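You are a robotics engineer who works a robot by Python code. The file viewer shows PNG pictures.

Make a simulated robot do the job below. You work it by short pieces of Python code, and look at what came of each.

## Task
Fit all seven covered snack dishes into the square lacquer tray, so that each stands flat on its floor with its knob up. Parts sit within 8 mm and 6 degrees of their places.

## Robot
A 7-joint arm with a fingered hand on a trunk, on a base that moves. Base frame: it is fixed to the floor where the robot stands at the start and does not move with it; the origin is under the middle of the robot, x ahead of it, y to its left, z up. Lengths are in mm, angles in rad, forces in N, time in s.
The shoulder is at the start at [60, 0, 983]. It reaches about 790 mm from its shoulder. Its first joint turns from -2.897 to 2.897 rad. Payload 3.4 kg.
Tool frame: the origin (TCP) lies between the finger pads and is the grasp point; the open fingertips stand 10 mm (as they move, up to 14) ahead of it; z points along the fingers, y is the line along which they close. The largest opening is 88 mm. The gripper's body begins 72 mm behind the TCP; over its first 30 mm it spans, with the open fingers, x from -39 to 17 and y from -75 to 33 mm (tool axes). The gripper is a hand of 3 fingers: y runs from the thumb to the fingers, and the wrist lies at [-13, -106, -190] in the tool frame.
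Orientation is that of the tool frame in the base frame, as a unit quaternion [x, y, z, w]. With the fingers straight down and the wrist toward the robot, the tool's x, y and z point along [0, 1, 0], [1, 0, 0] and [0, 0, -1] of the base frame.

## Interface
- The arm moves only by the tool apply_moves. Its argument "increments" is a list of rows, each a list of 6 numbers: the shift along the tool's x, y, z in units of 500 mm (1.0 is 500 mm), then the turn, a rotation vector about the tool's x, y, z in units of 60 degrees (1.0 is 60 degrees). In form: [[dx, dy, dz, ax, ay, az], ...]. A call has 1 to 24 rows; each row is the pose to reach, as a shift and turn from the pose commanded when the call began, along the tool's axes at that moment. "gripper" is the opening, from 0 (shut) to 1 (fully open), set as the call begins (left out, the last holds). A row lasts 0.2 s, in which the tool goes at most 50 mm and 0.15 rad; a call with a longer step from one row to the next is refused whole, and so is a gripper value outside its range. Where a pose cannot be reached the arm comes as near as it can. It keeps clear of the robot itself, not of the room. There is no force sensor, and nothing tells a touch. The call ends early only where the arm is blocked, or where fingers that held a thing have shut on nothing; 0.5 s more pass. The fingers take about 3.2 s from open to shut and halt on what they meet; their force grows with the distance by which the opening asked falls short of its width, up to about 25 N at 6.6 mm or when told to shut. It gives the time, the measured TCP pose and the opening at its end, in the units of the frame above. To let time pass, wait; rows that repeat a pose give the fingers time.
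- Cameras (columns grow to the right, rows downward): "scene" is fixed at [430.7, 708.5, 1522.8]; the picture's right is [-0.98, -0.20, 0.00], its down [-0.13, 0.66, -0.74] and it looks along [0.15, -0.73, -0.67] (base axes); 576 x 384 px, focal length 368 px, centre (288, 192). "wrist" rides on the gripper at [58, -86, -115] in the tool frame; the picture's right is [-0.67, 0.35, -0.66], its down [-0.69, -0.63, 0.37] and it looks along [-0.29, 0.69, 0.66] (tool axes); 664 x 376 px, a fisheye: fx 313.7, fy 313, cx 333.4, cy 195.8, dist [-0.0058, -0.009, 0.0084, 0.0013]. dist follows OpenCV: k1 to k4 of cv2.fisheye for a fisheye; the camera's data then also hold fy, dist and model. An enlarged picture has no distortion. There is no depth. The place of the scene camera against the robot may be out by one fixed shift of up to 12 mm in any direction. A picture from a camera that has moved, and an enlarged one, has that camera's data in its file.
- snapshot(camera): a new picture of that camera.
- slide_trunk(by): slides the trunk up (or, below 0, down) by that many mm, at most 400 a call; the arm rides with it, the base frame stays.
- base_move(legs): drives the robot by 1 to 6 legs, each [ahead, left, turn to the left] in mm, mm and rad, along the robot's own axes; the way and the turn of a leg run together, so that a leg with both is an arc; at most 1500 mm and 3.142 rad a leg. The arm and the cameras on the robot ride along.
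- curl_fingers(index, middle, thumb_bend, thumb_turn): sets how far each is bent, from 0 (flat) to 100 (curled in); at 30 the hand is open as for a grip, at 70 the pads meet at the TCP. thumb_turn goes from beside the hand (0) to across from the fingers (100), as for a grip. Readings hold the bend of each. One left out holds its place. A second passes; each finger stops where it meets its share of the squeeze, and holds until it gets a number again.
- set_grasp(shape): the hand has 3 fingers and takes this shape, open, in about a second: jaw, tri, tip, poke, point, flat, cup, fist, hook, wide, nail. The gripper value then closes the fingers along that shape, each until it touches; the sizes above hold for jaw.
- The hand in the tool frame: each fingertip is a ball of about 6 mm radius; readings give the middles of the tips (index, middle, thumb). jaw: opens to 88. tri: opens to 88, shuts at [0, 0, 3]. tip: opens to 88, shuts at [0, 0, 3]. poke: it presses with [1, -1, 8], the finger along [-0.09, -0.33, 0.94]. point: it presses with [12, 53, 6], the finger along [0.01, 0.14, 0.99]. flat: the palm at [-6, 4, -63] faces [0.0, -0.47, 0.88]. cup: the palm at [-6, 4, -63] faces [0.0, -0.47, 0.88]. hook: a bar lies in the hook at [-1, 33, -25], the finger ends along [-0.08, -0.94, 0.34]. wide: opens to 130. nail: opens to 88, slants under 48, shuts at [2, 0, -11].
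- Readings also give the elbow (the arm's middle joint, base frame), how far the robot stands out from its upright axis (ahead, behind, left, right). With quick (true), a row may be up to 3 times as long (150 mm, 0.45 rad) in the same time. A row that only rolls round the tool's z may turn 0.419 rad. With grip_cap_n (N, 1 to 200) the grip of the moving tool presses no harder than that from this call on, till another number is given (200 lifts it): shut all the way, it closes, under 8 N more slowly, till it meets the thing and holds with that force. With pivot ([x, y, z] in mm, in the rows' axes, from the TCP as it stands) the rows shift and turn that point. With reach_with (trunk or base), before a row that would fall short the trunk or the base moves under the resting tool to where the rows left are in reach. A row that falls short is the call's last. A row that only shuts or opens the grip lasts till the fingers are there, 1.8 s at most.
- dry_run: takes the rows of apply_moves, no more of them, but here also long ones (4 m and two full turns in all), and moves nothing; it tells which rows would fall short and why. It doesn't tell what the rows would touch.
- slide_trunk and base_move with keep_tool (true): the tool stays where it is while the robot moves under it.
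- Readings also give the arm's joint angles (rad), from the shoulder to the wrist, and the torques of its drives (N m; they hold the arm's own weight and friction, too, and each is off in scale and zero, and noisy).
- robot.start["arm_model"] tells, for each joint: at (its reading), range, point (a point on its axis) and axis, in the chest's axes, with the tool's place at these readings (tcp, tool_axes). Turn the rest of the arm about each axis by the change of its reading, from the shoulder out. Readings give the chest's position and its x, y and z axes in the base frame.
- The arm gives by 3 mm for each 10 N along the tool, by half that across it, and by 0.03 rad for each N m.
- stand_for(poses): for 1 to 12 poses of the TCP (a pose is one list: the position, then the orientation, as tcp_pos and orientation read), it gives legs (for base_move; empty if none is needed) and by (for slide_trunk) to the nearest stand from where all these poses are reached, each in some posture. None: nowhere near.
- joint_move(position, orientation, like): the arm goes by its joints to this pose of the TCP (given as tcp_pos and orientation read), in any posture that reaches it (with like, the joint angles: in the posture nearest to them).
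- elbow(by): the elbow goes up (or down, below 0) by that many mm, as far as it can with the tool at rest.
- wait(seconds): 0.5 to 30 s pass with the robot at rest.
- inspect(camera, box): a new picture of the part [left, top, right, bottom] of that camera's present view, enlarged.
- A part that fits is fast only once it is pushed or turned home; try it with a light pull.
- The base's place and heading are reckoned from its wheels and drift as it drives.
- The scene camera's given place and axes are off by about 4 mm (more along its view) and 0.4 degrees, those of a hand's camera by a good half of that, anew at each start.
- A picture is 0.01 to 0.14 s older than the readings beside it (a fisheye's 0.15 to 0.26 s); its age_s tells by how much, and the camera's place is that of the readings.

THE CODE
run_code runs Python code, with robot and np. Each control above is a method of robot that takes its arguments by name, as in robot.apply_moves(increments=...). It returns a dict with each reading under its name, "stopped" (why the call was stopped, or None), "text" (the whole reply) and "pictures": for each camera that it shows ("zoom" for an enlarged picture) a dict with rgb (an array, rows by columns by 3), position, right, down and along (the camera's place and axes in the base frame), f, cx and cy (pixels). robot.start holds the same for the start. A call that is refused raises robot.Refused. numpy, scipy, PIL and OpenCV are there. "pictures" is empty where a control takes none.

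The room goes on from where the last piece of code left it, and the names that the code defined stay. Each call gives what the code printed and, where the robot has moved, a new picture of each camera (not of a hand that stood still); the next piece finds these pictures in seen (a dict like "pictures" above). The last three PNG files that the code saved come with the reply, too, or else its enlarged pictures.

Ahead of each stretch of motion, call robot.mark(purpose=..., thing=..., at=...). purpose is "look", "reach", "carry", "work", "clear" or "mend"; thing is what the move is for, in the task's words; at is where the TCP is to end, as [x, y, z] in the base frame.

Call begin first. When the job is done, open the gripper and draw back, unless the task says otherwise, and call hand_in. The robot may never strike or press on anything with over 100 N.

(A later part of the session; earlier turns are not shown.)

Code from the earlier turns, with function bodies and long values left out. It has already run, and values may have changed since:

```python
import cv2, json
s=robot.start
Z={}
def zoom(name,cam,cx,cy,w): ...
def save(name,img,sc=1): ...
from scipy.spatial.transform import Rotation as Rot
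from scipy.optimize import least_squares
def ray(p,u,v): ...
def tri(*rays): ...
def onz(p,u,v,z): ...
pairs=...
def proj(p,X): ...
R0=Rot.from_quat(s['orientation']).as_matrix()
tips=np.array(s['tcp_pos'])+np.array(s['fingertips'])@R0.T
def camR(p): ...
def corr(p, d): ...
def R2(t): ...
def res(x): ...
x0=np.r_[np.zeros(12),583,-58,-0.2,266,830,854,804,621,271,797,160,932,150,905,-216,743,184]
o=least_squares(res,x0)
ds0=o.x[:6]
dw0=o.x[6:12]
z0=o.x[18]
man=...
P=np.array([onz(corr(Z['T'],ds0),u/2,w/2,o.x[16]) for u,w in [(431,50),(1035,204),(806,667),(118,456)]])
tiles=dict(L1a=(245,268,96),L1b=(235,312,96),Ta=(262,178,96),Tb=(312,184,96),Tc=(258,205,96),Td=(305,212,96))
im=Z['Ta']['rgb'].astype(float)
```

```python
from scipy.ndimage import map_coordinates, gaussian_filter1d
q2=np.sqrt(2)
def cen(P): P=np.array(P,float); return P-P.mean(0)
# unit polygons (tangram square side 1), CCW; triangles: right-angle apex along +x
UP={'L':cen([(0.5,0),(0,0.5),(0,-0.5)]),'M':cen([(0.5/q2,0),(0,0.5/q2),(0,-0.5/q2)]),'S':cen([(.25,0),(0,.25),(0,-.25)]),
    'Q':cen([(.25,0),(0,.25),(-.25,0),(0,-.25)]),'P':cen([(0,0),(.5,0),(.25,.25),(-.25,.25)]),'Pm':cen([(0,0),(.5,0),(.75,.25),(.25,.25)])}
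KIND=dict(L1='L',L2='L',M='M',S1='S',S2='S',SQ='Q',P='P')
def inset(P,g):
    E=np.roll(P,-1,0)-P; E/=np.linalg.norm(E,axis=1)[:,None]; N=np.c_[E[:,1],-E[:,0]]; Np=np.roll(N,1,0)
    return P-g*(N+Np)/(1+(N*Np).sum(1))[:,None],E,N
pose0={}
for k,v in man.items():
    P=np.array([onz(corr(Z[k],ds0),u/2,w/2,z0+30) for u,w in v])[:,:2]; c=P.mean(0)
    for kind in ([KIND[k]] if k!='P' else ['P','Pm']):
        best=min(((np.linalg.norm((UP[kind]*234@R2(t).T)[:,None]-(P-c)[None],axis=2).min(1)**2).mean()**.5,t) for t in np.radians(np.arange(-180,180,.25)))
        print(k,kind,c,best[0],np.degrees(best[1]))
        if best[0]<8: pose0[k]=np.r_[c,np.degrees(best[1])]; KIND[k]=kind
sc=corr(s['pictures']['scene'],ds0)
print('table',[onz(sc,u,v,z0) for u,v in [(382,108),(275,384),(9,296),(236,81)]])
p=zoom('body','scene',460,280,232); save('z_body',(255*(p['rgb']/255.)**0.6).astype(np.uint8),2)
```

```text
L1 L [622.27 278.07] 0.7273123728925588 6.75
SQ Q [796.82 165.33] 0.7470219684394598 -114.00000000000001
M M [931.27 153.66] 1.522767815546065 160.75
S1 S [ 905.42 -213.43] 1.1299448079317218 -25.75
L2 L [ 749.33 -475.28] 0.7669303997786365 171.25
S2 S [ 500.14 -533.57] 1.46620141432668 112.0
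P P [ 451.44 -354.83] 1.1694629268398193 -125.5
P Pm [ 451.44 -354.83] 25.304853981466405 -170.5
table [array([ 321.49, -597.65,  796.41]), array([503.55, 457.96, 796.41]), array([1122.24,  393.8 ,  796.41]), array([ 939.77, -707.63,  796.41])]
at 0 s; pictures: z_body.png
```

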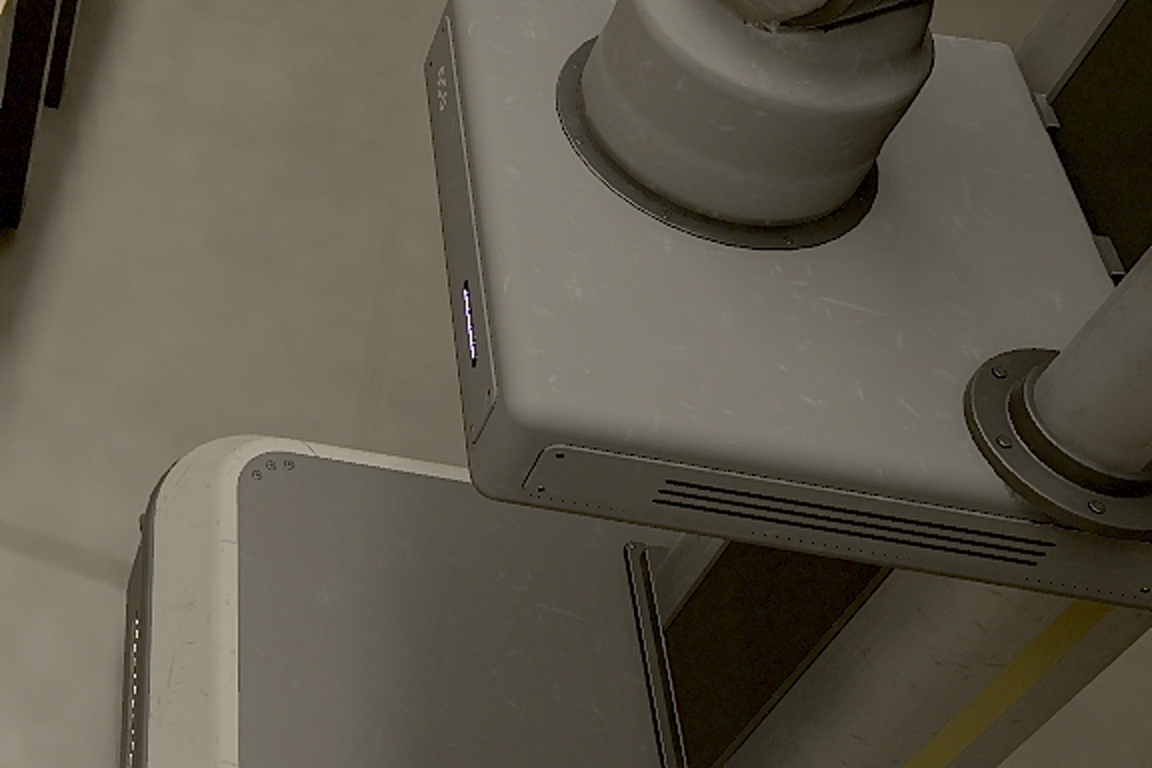

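```python
G=dict(ds=ds0.copy(),dw=dw0.copy(),z0=np.array([z0]),S=np.array([240.]),g=np.array([1.0]),gl=np.array([4.8]),gb=np.array([1.0]),
       hb=np.array([27.]),hr=np.array([30.]),hl=np.array([32.]),hk=np.array([52.]),Rk=np.array([10.]),rk=np.array([2.5]),
       T=np.array([585.2,-56.1,np.degrees(o.x[14])]),To=np.array([267.5]),Tt=np.array([247.8]),Ti=np.array([243.5]),Th=np.array([25.]),Tf=np.array([5.]))
for k in pose0: G[k]=np.r_[pose0[k],0,0,0]   # x,y,yaw deg, dz, tilt x, tilt y (deg, about the knob)
HP=42.
def objR(v): return Rot.from_rotvec(np.radians([v[4],v[5],0])).as_matrix()@Rot.from_euler('z',v[2],degrees=True).as_matrix()
def vcam(G,V):
    p=corr(V['p'],G['ds'] if V['cam']=='scene' else G['dw'])
    if V.get('own'): p=corr(p,G[V['own']])
    if V.get('base'):
        b=G[V['base']]; Rb=Rot.from_euler('z',b[2],degrees=True).as_matrix(); c=np.array([585,-56,0.])
        p['position']=Rb@(p['position']-c)+c+np.r_[b[:2],0]
        for a in('right','down','along'): p[a]=Rb@p[a]
    return p
def edges(G,key,C,step=4.):
    """dict name->(points, tangents, feature, polarity); polarity: sign of the change going outward"""
    out={}; z0=G['z0'][0]
    if key[0]=='T':
        t=G[key]; R=R2(np.radians(t[2])); U=np.array([(1,1),(-1,1),(-1,-1),(1,-1)])*.5
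        _,E,N=inset(U,0); E=E@R.T; N=N@R.T; fr=np.linspace(.09,.91,40)[:,None]
        def L(sz,i,z):
            P=U*sz@R.T+t[:2]; Q=P[i]+(P[(i+1)%4]-P[i])*fr; return np.c_[Q,np.full(len(Q),z)],np.tile(np.r_[E[i],0],(len(Q),1))
        for i in range(4):
            f=(C[:2]-t[:2])@N[i]-G['To'][0]/2; f/=(C[2]-z0)
            if f<-0.01: out[f'to{i}']=(*L(G['To'][0],i,z0+G['Th'][0]),'r',1)
            if f>-0.09: out[f'tt{i}']=(*L(G['Tt'][0],i,z0+G['Th'][0]),'r',-1) if f>0.45 else None
            if f<-0.08: out[f'tf{i}']=(*L(G['Ti'][0],i,z0+G['Tf'][0]),'r',-1)
            if f>0.3: out[f'tb{i}']=(*L(G['To'][0],i,z0),'r',1)
        return {k:v for k,v in out.items() if v is not None}
    v=G[key]; name=key.split('_')[0]; R=objR(v); c=np.array([v[0],v[1],z0+v[3]+HP]); Cl=R.T@(C-c)+[0,0,HP]
    U=UP[KIND[name]]*G['S'][0]; n=len(U); U0=UP[KIND[name]]*240
    W=lambda P:(P-[0,0,HP])@R.T+c
    def L(g,i,z,rb=0):
        P,E,N=inset(U,g); a,b=P[i]+E[i]*7,P[(i+1)%n]-E[i]*7
        m=int((np.linalg.norm(U0[i]-U0[(i+1)%n])-20)/step); Q=a+(b-a)*np.linspace(0,1,m)[:,None]; Q=np.c_[Q,np.full(m,z)]
        if rb:
            d=np.array([(Cl[:2]-a)@N[i],Cl[2]-z]); d/=np.linalg.norm(d); nn=np.array([d[1],-d[0]])
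            Q=Q+np.r_[N[i]*rb*(nn[0]-1),rb*(nn[1]-1)]
        return W(Q),np.tile(R@np.r_[E[i],0],(m,1))
    P,E,N=inset(U0,1.)
    for i in range(n):
        f=((Cl[:2]-P[i])@N[i])/(Cl[2]-30)
        if f>0.08:
            out[f'lb{i}']=(*L(G['gl'][0],i,G['hr'][0]),'w',1)
            if f>0.2: out[f'rb{i}']=(*L(G['gb'][0],i,G['hb'][0]),'w',-1)
            if f>0.3: out[f'bb{i}']=(*L(G['g'][0],i,0.4),'c',1)
        elif f<-0.03:
            if f>-1.1:
                out[f'lt{i}']=(*L(G['gl'][0],i,G['hl'][0],.7),'w',1)
                out[f'rt{i}']=(*L(G['g'][0],i,G['hr'][0],.7),'w',-1)
    # knob head silhouette (torus)
    d=Cl-[0,0,G['hk'][0]]; d/=np.linalg.norm(d); e1=np.cross([0,0,1],d); e1/=np.linalg.norm(e1); e2=np.cross(d,e1)
    a=np.radians(np.linspace(-15,195,22))[:,None]; nn=np.cos(a)*e1+np.sin(a)*e2; tt=-np.sin(a)*e1+np.cos(a)*e2
    h=nn*[1,1,0]; h/=np.linalg.norm(h,axis=1)[:,None]; ko=G.get('k'+KIND[name],np.zeros(2))
    out['kn']=(W(np.r_[ko,G['hk'][0]-G['rk'][0]]+h*(G['Rk'][0]-G['rk'][0])+nn*G['rk'][0]),tt@R.T,'w',-1)
    return out
def feats(V):
    if 'F' not in V:
        im=V['p']['rgb'].astype(np.float32); im=cv2.GaussianBlur(im,(0,0),V.get('sig',.7))
        V['F']=dict(w=im.min(2),r=im[...,0],c=im.min(2),rgb=im)
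    return V['F']
def detect(G,V,rng=2.0,thr=4,use=None):
    p=vcam(G,V); F=feats(V); H,Wd=F['w'].shape; obs=[]
    for key in V['obj']:
        for nm,(X,T,ft,pol) in edges(G,key,p['position']).items():
            if use and nm[:2] not in use: continue
            dep=(X-p['position'])@p['along']
            if dep.min()<20: continue
            u=proj(p,X); t=proj(p,X+T*.1)-u; t/=np.linalg.norm(t,axis=1)[:,None]; nr=np.c_[-t[:,1],t[:,0]]
            ppm=p['f']/dep.mean(); Rr=max(rng*ppm,2.5); ss=np.arange(-Rr-1,Rr+1.01,.25)
            Q=u[:,None]+nr[:,None]*ss[None,:,None]
            ok=(Q[...,0].min(1)>2)&(Q[...,0].max(1)<Wd-2)&(Q[...,1].min(1)>2)&(Q[...,1].max(1)<H-2)
            pr=map_coordinates(F[ft],[Q[...,1]-.5,Q[...,0]-.5],order=1,mode='nearest')
            gr=gaussian_filter1d(pr,2.,axis=1,order=1,mode='nearest')*4*pol
            j=gr.argmax(1); ok&=(j>2)&(j<len(ss)-3)&(gr.max(1)>V.get('thr',thr))
            if V.get('mask') is not None: ok&=map_coordinates(V['mask'],[Q[...,1]-.5,Q[...,0]-.5],order=0,mode='nearest').max(1)==0
            idx=np.where(ok)[0]
            if len(idx)<3: continue
            j=j[idx]; a,b,c=gr[idx,j-1],gr[idx,j],gr[idx,j+1]; sp=ss[j]+.25*.5*(a-c)/(a-2*b+c-1e-9)
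            obs.append(dict(key=key,nm=nm,idx=idx,u=u[idx]+nr[idx]*sp[:,None],n=nr[idx],ppm=ppm))
    V['obs']=obs; V['C']=p['position'].copy()
WT=dict(bb=.3,tb=.3,rb=.7,kn=.7)
def vres(G,V,split=False):
    p=vcam(G,V); cache={}; r=[]
    for ob in V['obs']:
        if ob['key'] not in cache: cache[ob['key']]=edges(G,ob['key'],V['C'])
        e=cache[ob['key']].get(ob['nm'])
        d=((proj(p,e[0][ob['idx']])-ob['u'])*ob['n']).sum(1) if e else np.zeros(len(ob['idx']))
        r.append(d/ob['ppm'] if split else d/np.hypot(V.get('sp',.5),.15*ob['ppm'])*WT.get(ob['nm'][:2],1))
    return r if split else (np.concatenate(r) if r else np.zeros(0))
def fit(G,views,free,prior=lambda G:[],nfev=12):
    fl=[(k,list(range(len(G[k]))) if ix is None else list(ix)) for k,ix in free.items()]
    def put(x):
        H=dict(G);i=0
        for k,ix in fl: H[k]=G[k].copy(); H[k][ix]=x[i:i+len(ix)]; i+=len(ix)
        return H
    x=np.concatenate([G[k][ix] for k,ix in fl]); own=[k for k,ix in fl for _ in ix]
    objs=set(k for V in views for k in V['obj'])|set(V.get('own') for V in views)|set(V.get('base') for V in views)
    for it in range(nfev):
        H=put(x); r0=[vres(H,V) for V in views]; p0=np.array(prior(H),float); r=np.concatenate(r0+[p0]); J=np.zeros((len(r),len(x)))
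        for i,k in enumerate(own):
            y=x.copy(); y[i]+=1e-3; H=put(y)
            J[:,i]=(np.concatenate([a if (k in objs and k not in V['obj'] and k not in(V.get('own'),V.get('base'))) or (k=='ds' and V['cam']!='scene') or (k=='dw' and V['cam']=='scene') else vres(H,V) for V,a in zip(views,r0)]+[np.array(prior(H),float)])-r)/1e-3
        w=1/(1+(r/1.5)**2); w[len(r)-len(p0):]=1
        A=J.T@(J*w[:,None])+1e-4*np.eye(len(x)); dx=-np.linalg.solve(A,J.T@(w*r)); x=x+dx
        if abs(dx).max()<.01: break
    G.update(put(x)); sd=np.sqrt(np.diag(np.linalg.inv(A))); SD={};i=0
    for k,ix in fl: SD[k]=sd[i:i+len(ix)]; i+=len(ix)
    return np.median(abs(r)),SD
def overlay(G,V,name,sc=2):
    p=vcam(G,V); im=cv2.resize(V['p']['rgb'],None,fx=sc,fy=sc,interpolation=cv2.INTER_CUBIC).copy()
    for key in V['obj']:
        for nm,e in edges(G,key,p['position']).items():
            if ((e[0]-p['position'])@p['along']).min()<20: continue
            cv2.polylines(im,[np.round((proj(p,e[0])*sc-.5)*16).astype(np.int32)],False,(0,255,255),1,cv2.LINE_AA,4)
    for ob in V.get('obs',[]):
        for u in ob['u']: cv2.circle(im,tuple(int(a) for a in np.round((u*sc-.5)*16)),20,(255,0,255),-1,cv2.LINE_AA,4)
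    save(name,im)
VS={n:dict(p=Z[n],cam='scene',obj=[n[:2] if n[:2]=='L1' else ('T' if n[0]=='T' else n)]) for n in ['L1a','L1b','SQ','M','S1','L2','S2','P','Ta','Tb','Tc','Td']}
import time; t0=time.time()
DN=list(pose0)
for rng in (3,2,1.2):
    for V in VS.values(): detect(G,V,rng)
    fr={k:[0,1,2] for k in DN}; fr.update({k:None for k in 'S g gl gb hb hr hl hk Rk T To Tt Ti Th Tf'.split()})
    if rng<3: fr['ds']=[3,5]
    m,SD=fit(G,list(VS.values()),fr,nfev=5); print(m,time.time()-t0)
for k in fr: print(k,G[k],SD[k])
for n in('SQ','L2','Td'): overlay(G,VS[n],'o_'+n)
```

```text
0.21522383455378422 0.8605375289916992
0.12489810464572601 1.5843193531036377
0.12068421660994018 2.303251266479492
L1 [620.93 281.75   6.54   0.     0.     0.  ] [0.31 0.49 0.05]
SQ [ 795.66  169.73 -113.88    0.      0.      0.  ] [0.37 0.69 0.1 ]
M [930.64 158.01 160.93   0.     0.     0.  ] [0.51 0.84 0.07]
S1 [ 900.96 -205.16  -25.93    0.      0.      0.  ] [0.41 1.21 0.13]
L2 [ 746.22 -463.12  171.16    0.      0.      0.  ] [0.39 1.39 0.06]
S2 [ 498.74 -521.15  111.67    0.      0.      0.  ] [0.38 1.37 0.22]
P [ 450.73 -344.46 -126.11    0.      0.      0.  ] [0.27 1.09 0.09]
S [240.61] [0.49]
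g [1.04] [0.09]
gl [4.91] [0.1]
gb [0.9] [0.11]
hb [29.22] [0.14]
hr [30.] [0.13]
hl [32.33] [0.13]
hk [54.35] [0.14]
Rk [8.7] [0.05]
T [598.02  32.96 -11.6 ] [ 4.23 25.48  0.09]
To [98.65] [51.61]
Tt [313.98] [20.15]
Ti [79.34] [50.14]
Th [162.91] [42.62]
Tf [148.44] [43.72]
ds [ 2.37  3.67  2.8  -0.88 -0.    0.19] [0.03 0.06]
at 0 s; pictures: o_SQ.png, o_L2.png, o_Td.png
```

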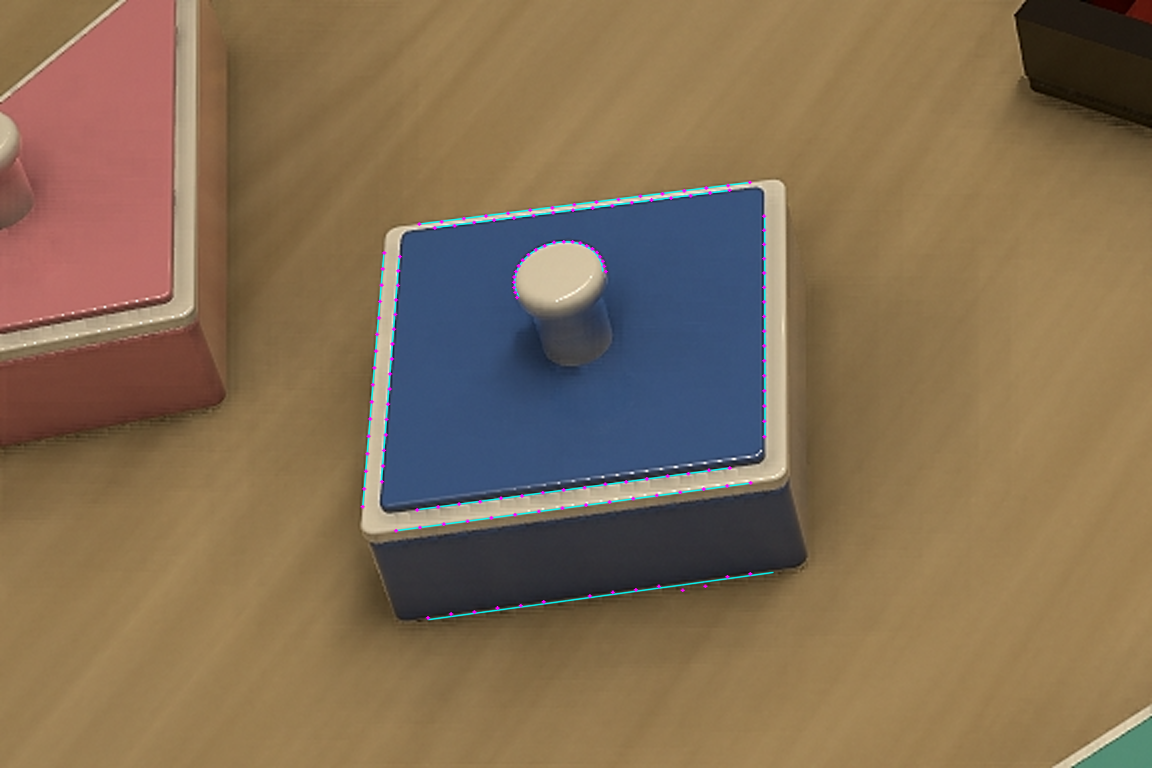

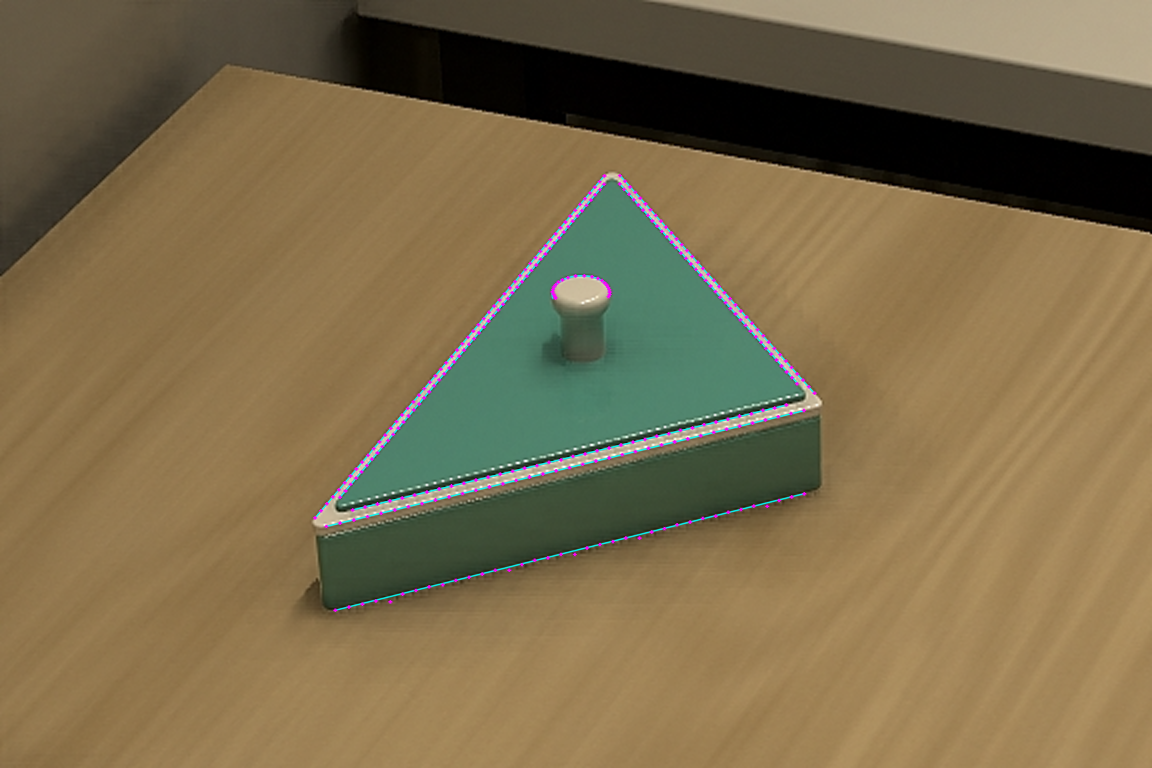

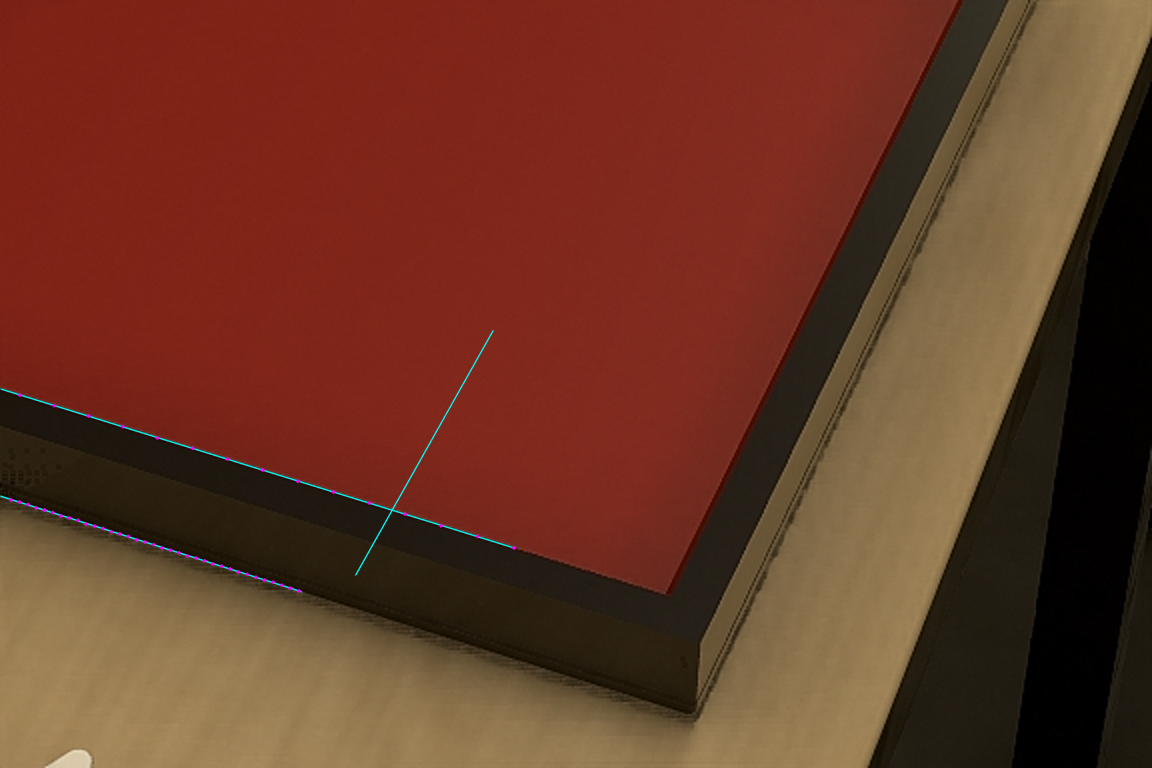

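```python
for n,a in dict(wTa=(195,90,130),wTb=(260,85,130),wTc=(225,160,130),wTd=(285,145,130),wL1=(160,30,100),wSM=(250,25,88)).items():
    p=zoom(n,'wrist',*a)
VW={n:dict(p=Z[n],cam='wrist',obj=ob,sig=1.,thr=2.5,sp=.7) for n,ob in dict(wTa=['T'],wTb=['T'],wTc=['T'],wTd=['T'],wL1=['L1'],wSM=['SQ','M'],wS1=['S1']).items()}
G.update(T=np.array([584.,-49.5,-11.6]),To=np.array([266.]),Tt=np.array([246.5]),Ti=np.array([242.5]),Th=np.array([25.]),Tf=np.array([5.]))
def pr_cam(G): return list(G['ds'][:3]/7)+list(G['ds'][3:]/.4)+list(G['dw'][:3]/2)+list(G['dw'][3:]/.2)
def pr_pts(G):
    t=G['T'];z0=G['z0'][0]; c=lambda a,b,z: np.r_[t[:2]+R2(np.radians(t[2]))@np.array([a,b])*G['To'][0]/2,z]; zt=z0+G['Th'][0]; zk=z0+G['hk'][0]
    X={'T_farR':c(1,-1,zt),'T_nearR':c(-1,-1,zt),'T_nearL':c(-1,1,zt),'T_farL':c(1,1,zt),'T_nearL_b':c(-1,1,z0),**{'k'+k:np.r_[G[k][:2],zk] for k in('L1','SQ','M','S1')}}
    r=[]
    for k in X:
        a,b=pairs[k]
        r+=list((proj(corr(Z[a[0]],G['ds']),X[k])[0]*2-a[1:])/2); r+=list((proj(corr(Z[b[0]],G['dw']),X[k])[0]*2-b[1:])/2)
    return r
USE=('lb','bb','lt','rt','kn','to','tt','tf','tb')
vs=[V for n,V in VS.items() if n[0]!='T']
for V in vs: detect(G,V,1.2,use=USE)
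fr={k:[0,1,2] for k in DN}; fr.update({k:None for k in 'S g gl hr hl hk Rk T To Th ds dw z0'.split()})
m,SD=fit(G,vs,fr,lambda G:pr_cam(G)+pr_pts(G)); print(m)
fr.update({k:None for k in 'Tt Ti Tf'.split()})
allv=list(VS.values())+list(VW.values())
for rng in (2,1.2):
    for V in allv: detect(G,V,rng,use=USE)
    m,SD=fit(G,allv,fr,lambda G:pr_cam(G)+pr_pts(G)); print(m)
for k in fr: print(k,G[k],SD[k])
for n,V in {**VS,**VW}.items(): print(n,' '.join(f"{ob['nm']}:{np.median(d):.2f}" for ob,d in zip(V['obs'],vres(G,V,True))))
overlay(G,VS['Td'],'o1');overlay(G,VW['wTa'],'o2',1.5);overlay(G,VW['wSM'],'o3',1.5)
print(proj(corr(Z['hand'],G['ds']),tips)*2)
```

```text
0.1589587821754736
0.21425382636274612
0.2044093904518549
L1 [623.4  279.92   6.64   0.     0.     0.  ] [3.95 3.45 0.17]
SQ [ 800.45  166.67 -113.81    0.      0.      0.  ] [5.11 3.11 0.18]
M [937.17 154.98 160.99   0.     0.     0.  ] [6.1  3.31 0.17]
S1 [ 907.7  -212.61  -25.83    0.      0.      0.  ] [5.88 3.11 0.2 ]
L2 [ 751.47 -473.63  171.24    0.      0.      0.  ] [4.89 4.17 0.17]
S2 [ 501.1  -532.43  111.77    0.      0.      0.  ] [3.37 4.34 0.31]
P [ 452.24 -353.69 -126.03    0.      0.      0.  ] [2.91 3.16 0.18]
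S [243.57] [1.94]
g [0.97] [0.07]
gl [5.03] [0.09]
hr [30.39] [0.25]
hl [32.83] [0.27]
hk [54.92] [0.43]
Rk [8.91] [0.08]
T [586.54 -53.5  -11.5 ] [3.59 2.24 0.17]
To [268.83] [2.11]
Th [26.67] [0.26]
ds [ 2.9   2.08 -2.61 -0.88 -0.1   0.17] [4.06 2.86 6.01 0.02 0.13 0.11]
dw [ 0.24 -0.02  0.27  0.02 -0.    0.08] [1.93 1.99 1.93 0.11 0.06 0.11]
z0 [792.86] [3.86]
Tt [250.46] [1.96]
Ti [290.07] [3.28]
Tf [-29.61] [1.88]
L1a lb0:0.01 lb1:-0.03 lt2:-0.05 rt2:0.00 kn:-0.06
L1b lb0:-0.04 lb1:-0.04
SQ lt0:0.05 rt0:0.10 lt1:0.04 rt1:0.07 lb2:-0.02 bb2:0.48 lb3:0.15 kn:-0.12
M lb0:-0.09 lt1:-0.12 rt1:0.03 lb2:-0.03 bb2:-0.21 kn:0.06
S1 lt0:-0.15 rt0:0.09 lb1:0.01 bb1:0.17 kn:0.09
L2 lt0:0.03 rt0:0.02 lt1:-0.02 rt1:0.04 lb2:0.03 bb2:0.04 kn:-0.06
S2 lb0:0.01 bb0:0.52 lb2:-0.03 bb2:0.01 kn:-0.06
P lb0:0.00 bb0:0.51 lt2:0.04 rt2:-0.03 lb3:-0.00 bb3:0.17 kn:0.21
Ta tt0:0.02 to2:-0.03 to3:-0.01 tf3:0.01
Tb to2:-0.00
Tc tt0:-0.03 tb0:1.30 to3:-0.02 tf3:-0.00
Td tt0:-0.07 tb0:1.31
wTa to0:0.02 tf0:0.13 tt1:0.03 tb1:-0.54
wTb to0:-0.09 tf0:-0.25 tt1:0.09 tb1:-0.43 to3:0.09
wTc tt1:0.03 tb1:-0.53
wTd tt1:0.02 tb1:-0.54 to3:-0.05
wL1 lb1:0.03 bb1:-0.40 lt2:0.18 rt2:-0.14 kn:-0.41
wSM lt2:0.12 rt2:-0.06 lb3:-0.01 bb3:-0.51 kn:-0.04 lb0:0.06 bb0:-0.45 lb2:-0.01 kn:-0.01
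wS1 lb1:0.03 bb1:-0.18 lt2:0.16 rt2:-0.18 kn:-0.00
[[220.63 655.79]
 [212.51 633.94]
 [618.19 681.45]]
at 0 s; pictures: o1.png, o2.png, o3.png
```

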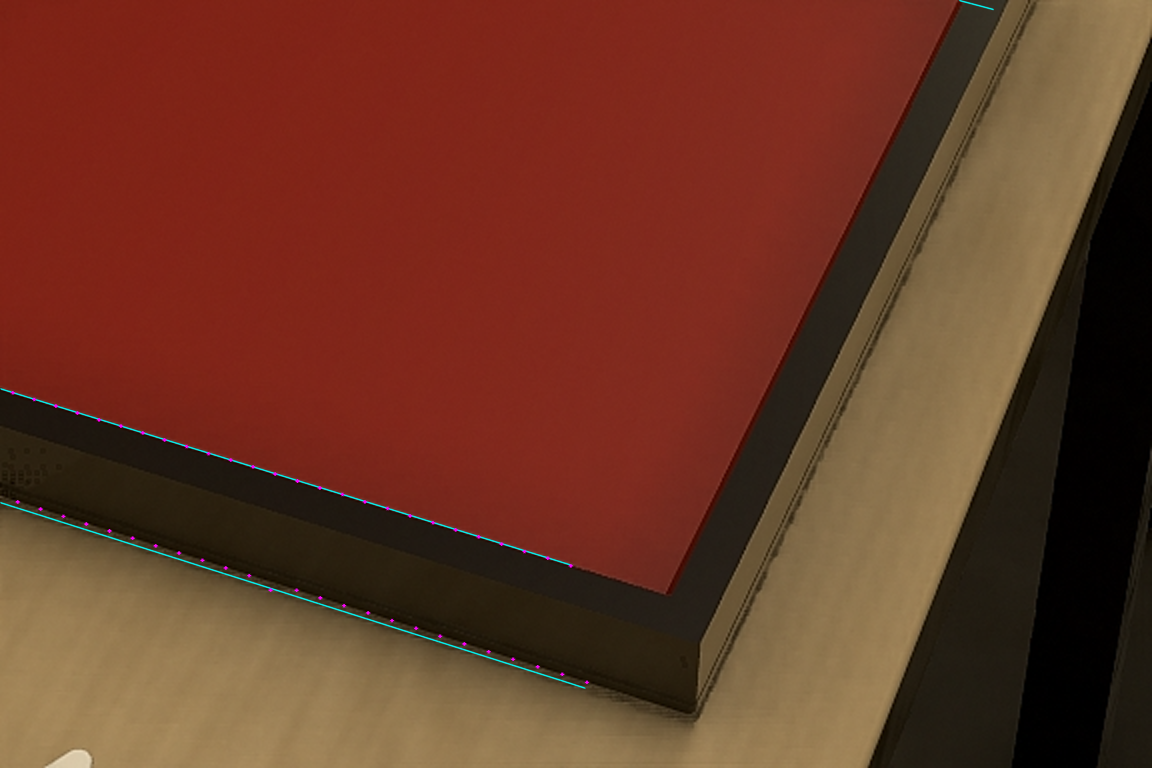

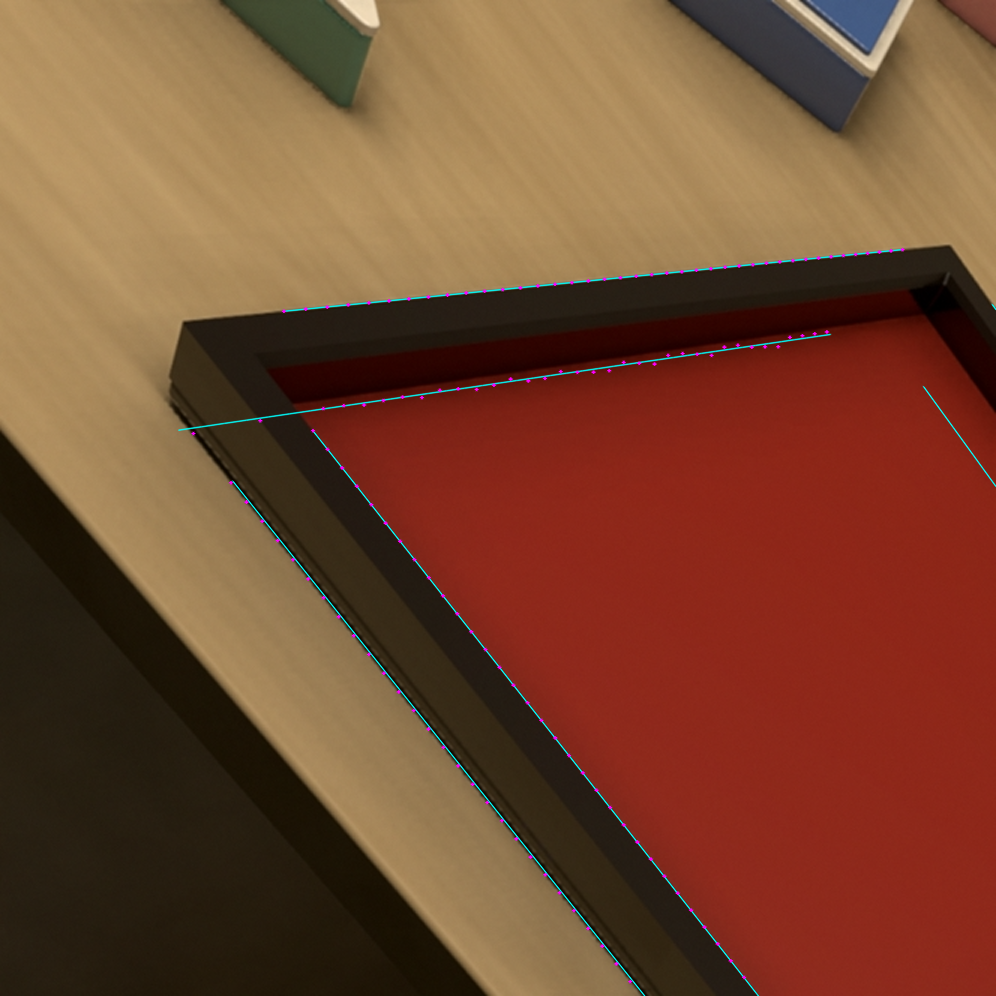

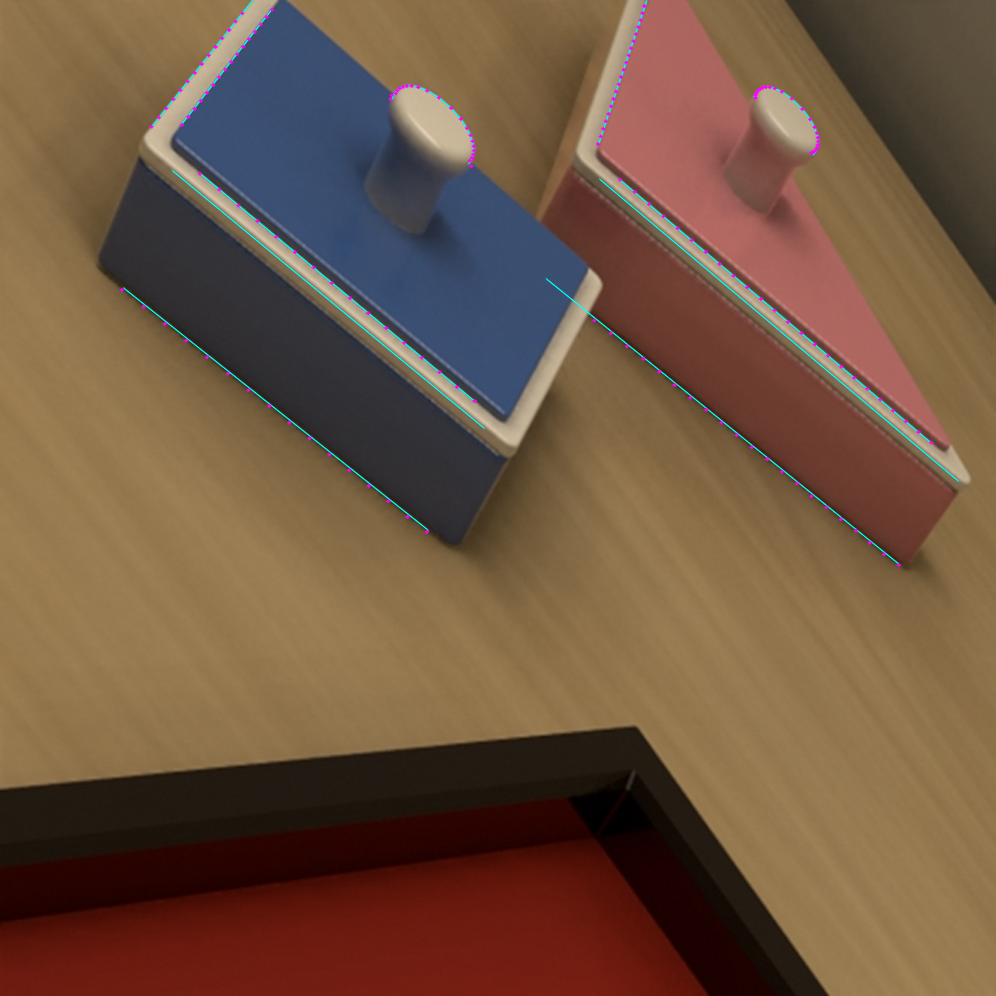

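```python
def tcorner(G,a,b,sz,z): t=G['T']; return np.r_[t[:2]+R2(np.radians(t[2]))@np.array([a,b])*sz/2,G['z0'][0]+z]
def pr_fl(G): return list((proj(corr(Z['Ta'],G['ds']),tcorner(G,1,-1,G['Ti'][0],G['Tf'][0]))[0]*2-[631,133])/1.5)+list((proj(corr(Z['wSM'],G['dw']),tcorner(G,1,1,G['Ti'][0],G['Tf'][0]))[0]*1.5-[596,838])/1.5)
G['Ti'][0]=246;G['Tf'][0]=4
fit(G,[],dict(Ti=None,Tf=None),pr_fl); print(G['Ti'],G['Tf'],pr_fl(G))
USE=('lb','bb','lt','rt','kn','to','tt','tf')
for rng in (1.5,1.):
    for V in allv: detect(G,V,rng,use=USE)
    m,SD=fit(G,allv,fr,lambda G:pr_cam(G)+pr_pts(G)+pr_fl(G)); print(m)
for k in fr: print(k,G[k],SD[k])
for n,V in {**VS,**VW}.items(): print(n,' '.join(f"{ob['nm']}:{np.median(d):.2f}" for ob,d in zip(V['obs'],vres(G,V,True))))
overlay(G,VS['Ta'],'o1');overlay(G,VW['wTb'],'o2',1.5)
print(proj(corr(Z['hand'],G['ds']),tips)*2)
pb=corr(Z['body'],G['ds'])
print('platform',[onz(pb,u/2,v/2,829) for u,v in[(510,420),(450,0),(717,110)]], [onz(pb,478/2,495/2,z) for z in(740,760,780)])
print('base',[[onz(pb,u/2,v/2,z) for u,v in[(125,700),(240,435)]] for z in (100,200,300)])
sc=corr(s['pictures']['scene'],G['ds'])
print('table',[onz(sc,u,v,G['z0'][0]) for u,v in [(382,108),(275,384),(9,296),(236,81)]])
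```

```text
[242.94] [9.38] [np.float64(-0.49451435307264546), np.float64(0.14647089978757322), np.float64(0.3559596728022522), np.float64(0.12373813196116619)]
0.1736523436219451
0.1744080222978087
L1 [623.45 279.86   6.65   0.     0.     0.  ] [3.95 3.45 0.17]
SQ [ 800.53  166.63 -113.8     0.      0.      0.  ] [5.11 3.11 0.18]
M [937.26 154.94 161.     0.     0.     0.  ] [6.1  3.31 0.17]
S1 [ 907.88 -212.71  -25.82    0.      0.      0.  ] [5.88 3.11 0.2 ]
L2 [ 751.67 -473.78  171.25    0.      0.      0.  ] [4.89 4.17 0.17]
S2 [ 501.29 -532.63  111.78    0.      0.      0.  ] [3.37 4.34 0.31]
P [ 452.39 -353.86 -126.01    0.      0.      0.  ] [2.91 3.16 0.18]
S [243.52] [1.94]
g [0.96] [0.07]
gl [5.02] [0.09]
hr [30.49] [0.25]
hl [32.93] [0.27]
hk [55.02] [0.43]
Rk [8.9] [0.08]
T [586.65 -53.56 -11.51] [3.59 2.24 0.17]
To [268.88] [2.11]
Th [26.78] [0.26]
ds [ 2.95  2.15 -2.5  -0.87 -0.11  0.16] [4.06 2.86 6.01 0.02 0.12 0.11]
dw [ 0.25 -0.03  0.27  0.01 -0.    0.08] [1.93 1.99 1.93 0.11 0.07 0.11]
z0 [792.64] [3.86]
Tt [250.49] [1.96]
Ti [244.44] [1.93]
Tf [8.68] [0.18]
L1a lb0:0.02 lb1:-0.03 lt2:-0.05 rt2:-0.01 kn:-0.06
L1b lb0:-0.03 lb1:-0.04
SQ lt0:0.04 rt0:0.09 lt1:0.04 rt1:0.06 lb2:-0.02 bb2:0.55 lb3:0.15 kn:-0.13
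M lb0:-0.09 lt1:-0.12 rt1:0.03 lb2:-0.03 bb2:-0.12 kn:0.07
S1 lt0:-0.15 rt0:0.08 lb1:-0.00 bb1:0.24 kn:0.10
L2 lt0:0.03 rt0:0.02 lt1:-0.02 rt1:0.03 lb2:0.01 bb2:0.12 kn:-0.05
S2 lb0:0.01 bb0:0.58 lb2:-0.03 bb2:0.09 kn:-0.05
P lb0:0.00 bb0:0.56 lt2:0.05 rt2:-0.03 lb3:-0.01 bb3:0.25 kn:0.21
Ta tt0:0.04 to2:-0.03 tf2:-0.00 to3:-0.01 tf3:-0.01
Tb to2:-0.02 tf2:0.02
Tc tt0:0.00 to3:-0.01 tf3:-0.01
Td tt0:-0.02
wTa to0:0.03 tf0:0.06 tt1:-0.01 tf3:-0.15
wTb to0:-0.08 tf0:-0.07 tt1:0.06 to3:0.10 tf3:0.04
wTc tt1:-0.00 tf3:0.07
wTd tt1:-0.01 to3:-0.05 tf3:-0.06
wL1 lb1:0.04 bb1:-0.34 lt2:0.20 rt2:-0.12 kn:-0.44
wSM lt2:0.11 rt2:-0.07 lb3:-0.01 bb3:-0.42 kn:-0.04 lb0:0.05 bb0:-0.36 lb2:0.00 kn:-0.00
wS1 lb1:0.02 bb1:-0.11 lt2:0.16 rt2:-0.19 kn:0.00
[[221.16 655.72]
 [213.04 633.87]
 [618.8  681.41]]
platform [array([180.16, 209.75, 829.  ]), array([182.47, -55.22, 829.  ]), array([ 56.93,   1.14, 829.  ])] [array([167.97, 191.01, 740.  ]), array([174.6 , 204.29, 760.  ]), array([181.22, 217.58, 780.  ])]
base [[array([247.75,   7.26, 100.  ]), array([ 156.89, -254.72,  100.  ])], [array([260.36,  56.73, 200.  ]), array([ 175.88, -186.84,  200.  ])], [array([272.97, 106.2 , 300.  ]), array([ 194.88, -118.96,  300.  ])]]
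table [array([ 321.71, -595.18,  792.64]), array([504.36, 461.67, 792.64]), array([1129.98,  396.88,  792.64]), array([ 942.06, -705.94,  792.64])]
at 0 s; pictures: o1.png, o2.png
```

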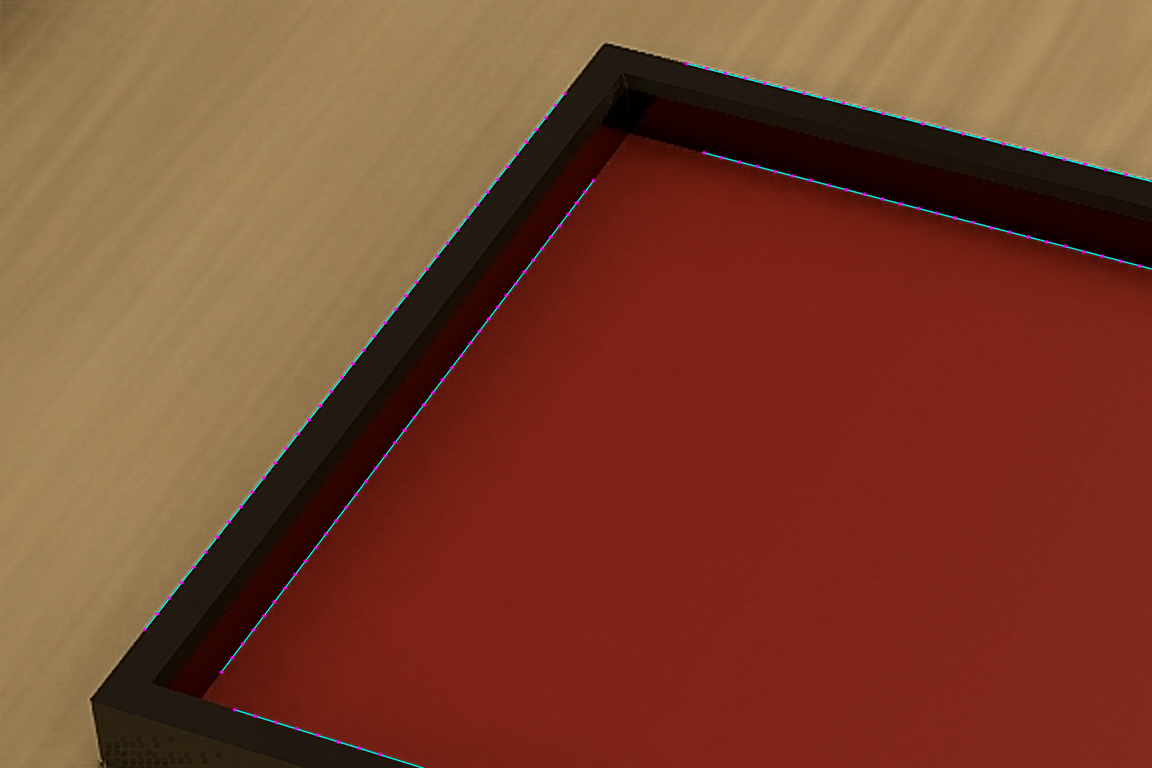

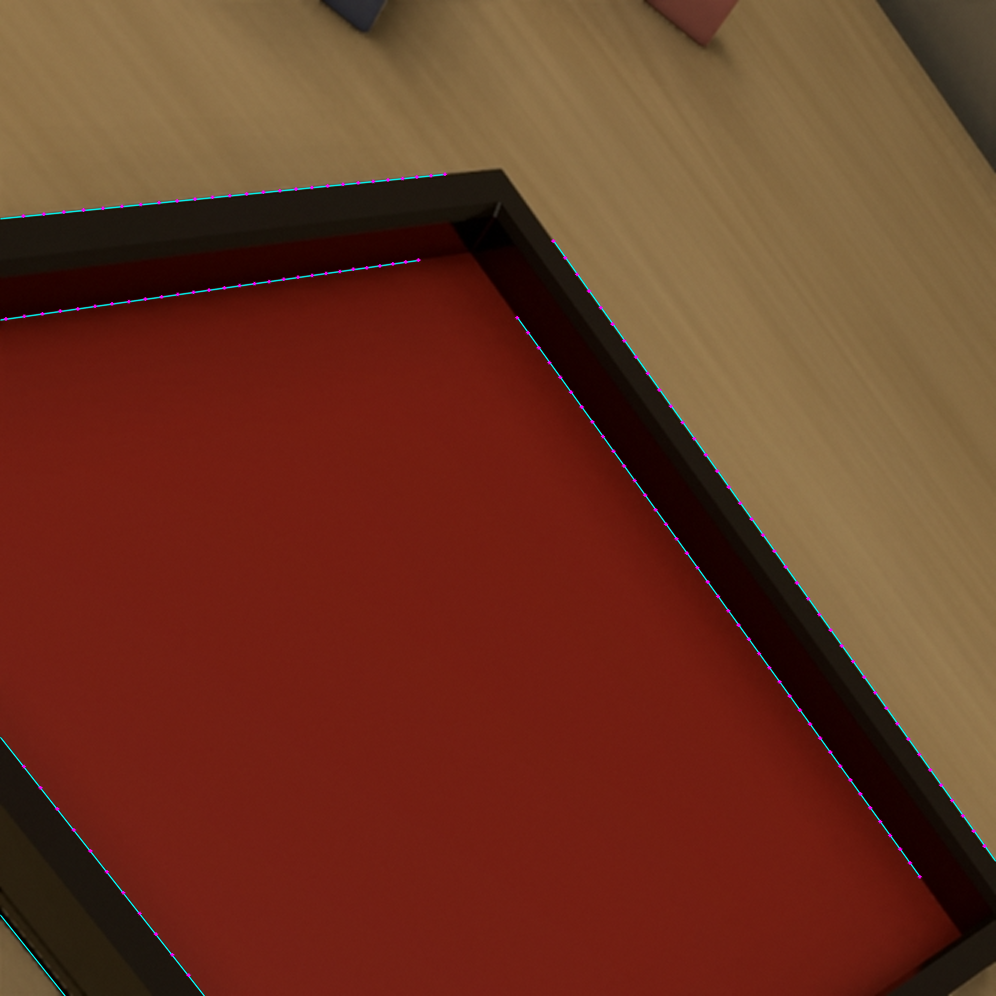

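```python
wrap=lambda a,m=360:(a+m/2)%m-m/2
SLOT=dict(La=(5/6,.5,180),Lb=(.5,5/6,-90),M=(1/6,1/6,-135),Sa=(1/12,.75,0),SQ=(.25,.5,0),Sb=(.5,1/3,90),P=(.625,.125,0))
def slot(n,k=0,T=None):
    t=G['T'] if T is None else T; a=t[2]+90*k; x,y,w=SLOT[n]
    return np.r_[t[:2]+R2(np.radians(a))@(np.array([x,y])-.5)*G['Ti'][0],wrap(w+a)]
def toolR(yaw,tilt=0): return Rot.from_euler('z',yaw,degrees=True).as_matrix()@Rot.from_euler('y',-tilt,degrees=True).as_matrix()@np.array([[0,1,0],[1,0,0],[0,0,-1.]])
E0=np.array([321.7,-595.2]); el=np.array([504.4,461.7])-E0; el/=np.linalg.norm(el); en=np.array([el[1],-el[0]]); HD=np.degrees(np.arctan2(en[1],en[0])); print(HD,E0@en)
def sh(lat,gap): return en*(E0@en-gap)+el*lat
def wr(xy,yaw): return np.array(xy[:2])+R2(np.radians(yaw))@[-106,-13]
def best(d,sl,k,S):
    t=slot(sl,k); sym={'SQ':90,'P':180}.get(d,360); out=[]
    rot=wrap(t[2]-G[d][2],sym)
    for y in np.arange(-120,121,3):
        a,b=wr(G[d],y)-S,wr(t,y+rot)-S; da,db=np.linalg.norm(a),np.linalg.norm(b)
        ra,rb=wrap(y-np.degrees(np.arctan2(a[1],a[0]))),wrap(y+rot-np.degrees(np.arctan2(b[1],b[0])))
        out.append((min(da-233,db-233,575-da,575-db,(110-abs(ra))*1.5,(110-abs(rb))*1.5),y,round(rot),round(da),round(db)))
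    return max(out)
for k,asg in [(0,dict(L1='Lb',L2='La',S1='Sa',S2='Sb')),(3,dict(L1='La',L2='Lb',S1='Sa',S2='Sb')),(1,dict(L1='Lb',L2='La',S1='Sa',S2='Sb'))]:
    asg.update(M='M',SQ='SQ',P='P'); print('k',k)
    for lat in range(-250,401,50):
        print(lat,' '.join(f"{d}:{best(d,sl,k,sh(lat,150))[0]:4.0f}@{best(d,sl,k,sh(lat,150))[1]:<4}" for d,sl in asg.items()))
pw=corr(s['pictures']['wrist'],G['dw'])
def fish(p,u,v):
    K=np.array([[p['f'],0,p['cx']],[0,p['fy'],p['cy']],[0,0,1]]); x=cv2.fisheye.undistortPoints(np.array([[[u,v]]],float),K,p['dist']).ravel()
    return p['cx']+p['f']*x[0],p['cy']+p['f']*x[1]
for u,v in[(52,122),(67,152),(222,352)]:
    X=onz(pw,*fish(pw,u,v),0); print(X,X[:2]@en-E0@en,X[:2]@el)
p=zoom('plat','scene',455,250,180); save('z_plat',(255*(p['rgb']/255.)**0.6).astype(np.uint8),2)
save('z_w',(255*(s['pictures']['wrist']['rgb']/255.)**0.5).astype(np.uint8),2)
save('z_s',(255*(s['pictures']['scene']['rgb']/255.)**0.5).astype(np.uint8),2)
```

```text
-9.807457460367388 418.38362350456674
k 0
-250 L1: -17@48   L2: 109@0    S1:  -9@0    S2:  65@9    M:-162@24   SQ: -57@30   P:  15@60  
-200 L1:  22@63   L2: 102@-9   S1:   4@-3   S2:  63@3    M:-129@21   SQ: -20@30   P:  17@45  
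-150 L1:  50@78   L2:  91@-18  S1:  13@-9   S2:  58@-6   M: -99@21   SQ:  10@42   P:  26@30  
-100 L1:  76@87   L2:  78@-33  S1:   9@-33  S2:  49@-18  M: -70@15   SQ:  21@60   P:  38@15  
-50 L1:  65@78   L2:  58@-45  S1:  -3@-51  S2:  42@-30  M: -44@12   SQ:  30@66   P:  54@0   
0 L1:  55@63   L2:  33@-48  S1: -18@-66  S2:  41@-39  M: -20@9    SQ:  24@57   P:  55@-6  
50 L1:  47@51   L2:   6@-51  S1: -36@-78  S2:  41@-48  M:   0@3    SQ:  23@48   P:  61@-12 
100 L1:  42@42   L2: -24@-54  S1: -51@-84  S2:  47@-54  M:  13@-15  SQ:  26@36   P:  68@-18 
150 L1:  41@33   L2: -56@-57  S1: -53@12   S2:  13@-78  M:  21@-27  SQ:  30@21   P:  73@-21 
200 L1:  23@39   L2: -90@-60  S1: -50@-3   S2: -32@-81  M:  27@-36  SQ:  41@9    P:  77@-27 
250 L1:  18@45   L2:-126@-63  S1: -51@-27  S2: -77@-81  M:  32@-42  SQ:  56@-6   P:  70@-36 
300 L1:  27@75   L2:-163@-66  S1: -70@-45  S2:-122@-84  M:  34@-45  SQ:  73@-21  P:  45@-54 
350 L1:  43@57   L2:-202@-69  S1: -95@-48  S2:-169@-84  M:  35@-48  SQ:  92@-36  P:  16@-81 
400 L1:  42@48   L2:-241@-69  S1:-122@-51  S2:-215@-87  M:  34@-51  SQ: 112@-51  P: -31@-87 
k 3
-250 L1: -17@48   L2: 109@0    S1: -10@6    S2:  21@-120 M:-162@24   SQ: -57@30   P:  15@60  
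-200 L1:  19@24   L2: 102@-9   S1:  -1@9    S2:  14@-120 M:-129@21   SQ: -20@30   P:  16@48  
-150 L1:  40@3    L2:  91@-18  S1:   4@12   S2:   4@-120 M: -99@21   SQ:  15@27   P:   2@51  
-100 L1:  54@-15  L2:  78@-33  S1:   9@9    S2:  -8@-120 M: -70@15   SQ:  47@21   P:  -5@-96 
-50 L1:  49@-21  L2:  58@-45  S1:   9@6    S2:  -5@42   M: -44@12   SQ:  64@45   P:  -0@-99 
0 L1:  43@-27  L2:  33@-48  S1:   8@0    S2:  -3@33   M: -21@3    SQ:  61@48   P:  -4@-114
50 L1:  38@-33  L2:   6@-51  S1:   6@-9   S2: -16@15   M: -13@-21  SQ:  56@42   P:  -0@30  
100 L1:  35@-36  L2: -24@-54  S1:  -0@-21  S2: -27@-6   M: -12@-39  SQ:  51@36   P:  13@21  
150 L1:  35@-42  L2: -56@-57  S1: -12@-33  S2: -38@-24  M: -11@-51  SQ:  53@24   P:  24@6   
200 L1:  34@-48  L2: -90@-60  S1: -28@-39  S2: -54@-48  M:  -7@-60  SQ:  58@15   P:  37@-9  
250 L1:  35@-54  L2:-126@-63  S1: -47@-42  S2: -78@-75  M:  -2@-66  SQ:  66@3    P:  52@-27 
300 L1:  37@-60  L2:-163@-66  S1: -70@-45  S2:-122@-84  M:   8@-66  SQ:  79@-12  P:  47@-57 
350 L1:  32@-72  L2:-202@-69  S1: -95@-48  S2:-169@-84  M:  21@21   SQ:  94@-24  P:  16@-87 
400 L1:  31@-81  L2:-241@-69  S1:-122@-51  S2:-215@-87  M:  35@0    SQ: 113@-39  P: -31@-87 
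k 1
-250 L1: -17@48   L2: 122@-27  S1:  -9@0    S2:  76@3    M:-162@24   SQ: -57@30   P:  15@60  
-200 L1:  17@24   L2: 112@-30  S1:   4@-3   S2:  92@-12  M:-129@21   SQ: -20@30   P:  17@45  
-150 L1:  25@93   L2:  97@-36  S1:  12@-15  S2:  89@-78  M: -99@21   SQ:  15@27   P:  26@30  
-100 L1:  34@105  L2:  78@-33  S1:  14@-27  S2:  80@-12  M: -71@9    SQ:  42@39   P:  38@15  
-50 L1:  23@102  L2:  57@-36  S1:  12@-36  S2:  75@-12  M: -56@-12  SQ:  51@39   P:  54@0   
0 L1:  14@93   L2:  33@-45  S1:   7@-45  S2:  74@-15  M: -45@-27  SQ:  50@30   P:  72@-15 
50 L1:  13@84   L2:   6@-51  S1:   2@-48  S2:  61@-120 M: -37@-39  SQ:  55@21   P:  78@-21 
100 L1:  14@72   L2: -24@-54  S1:  -7@-51  S2:  44@-51  M: -30@-51  SQ:  61@9    P:  91@-75 
150 L1:  22@57   L2: -56@-57  S1: -15@-48  S2:  13@-78  M: -26@-60  SQ:  71@-3   P:  96@-81 
200 L1:  28@45   L2: -90@-60  S1: -28@-42  S2: -32@-81  M: -22@-69  SQ:  83@-18  P: 104@-84 
250 L1:  18@45   L2:-126@-63  S1: -47@-42  S2: -77@-81  M: -19@-75  SQ: 100@-30  P: 109@-81 
300 L1:  18@-72  L2:-163@-66  S1: -70@-45  S2:-122@-84  M: -17@-81  SQ: 109@-39  P:  63@-84 
350 L1:  32@-72  L2:-202@-69  S1: -95@-48  S2:-169@-84  M: -24@48   SQ: 112@-45  P:  16@-87 
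400 L1:  31@-81  L2:-241@-69  S1:-122@-51  S2:-215@-87  M: -47@51   SQ: 113@-48  P: -31@-87 
[571.57 592.75   0.  ] 43.861926321468786 681.4451838550893
[543.38 435.23   0.  ] 42.91599141939247 521.4310006386132
[ 379.05 -541.08    0.  ] 47.28938864335629 -468.6077798515814
at 0 s; pictures: z_plat.png, z_w.png, z_s.png
```

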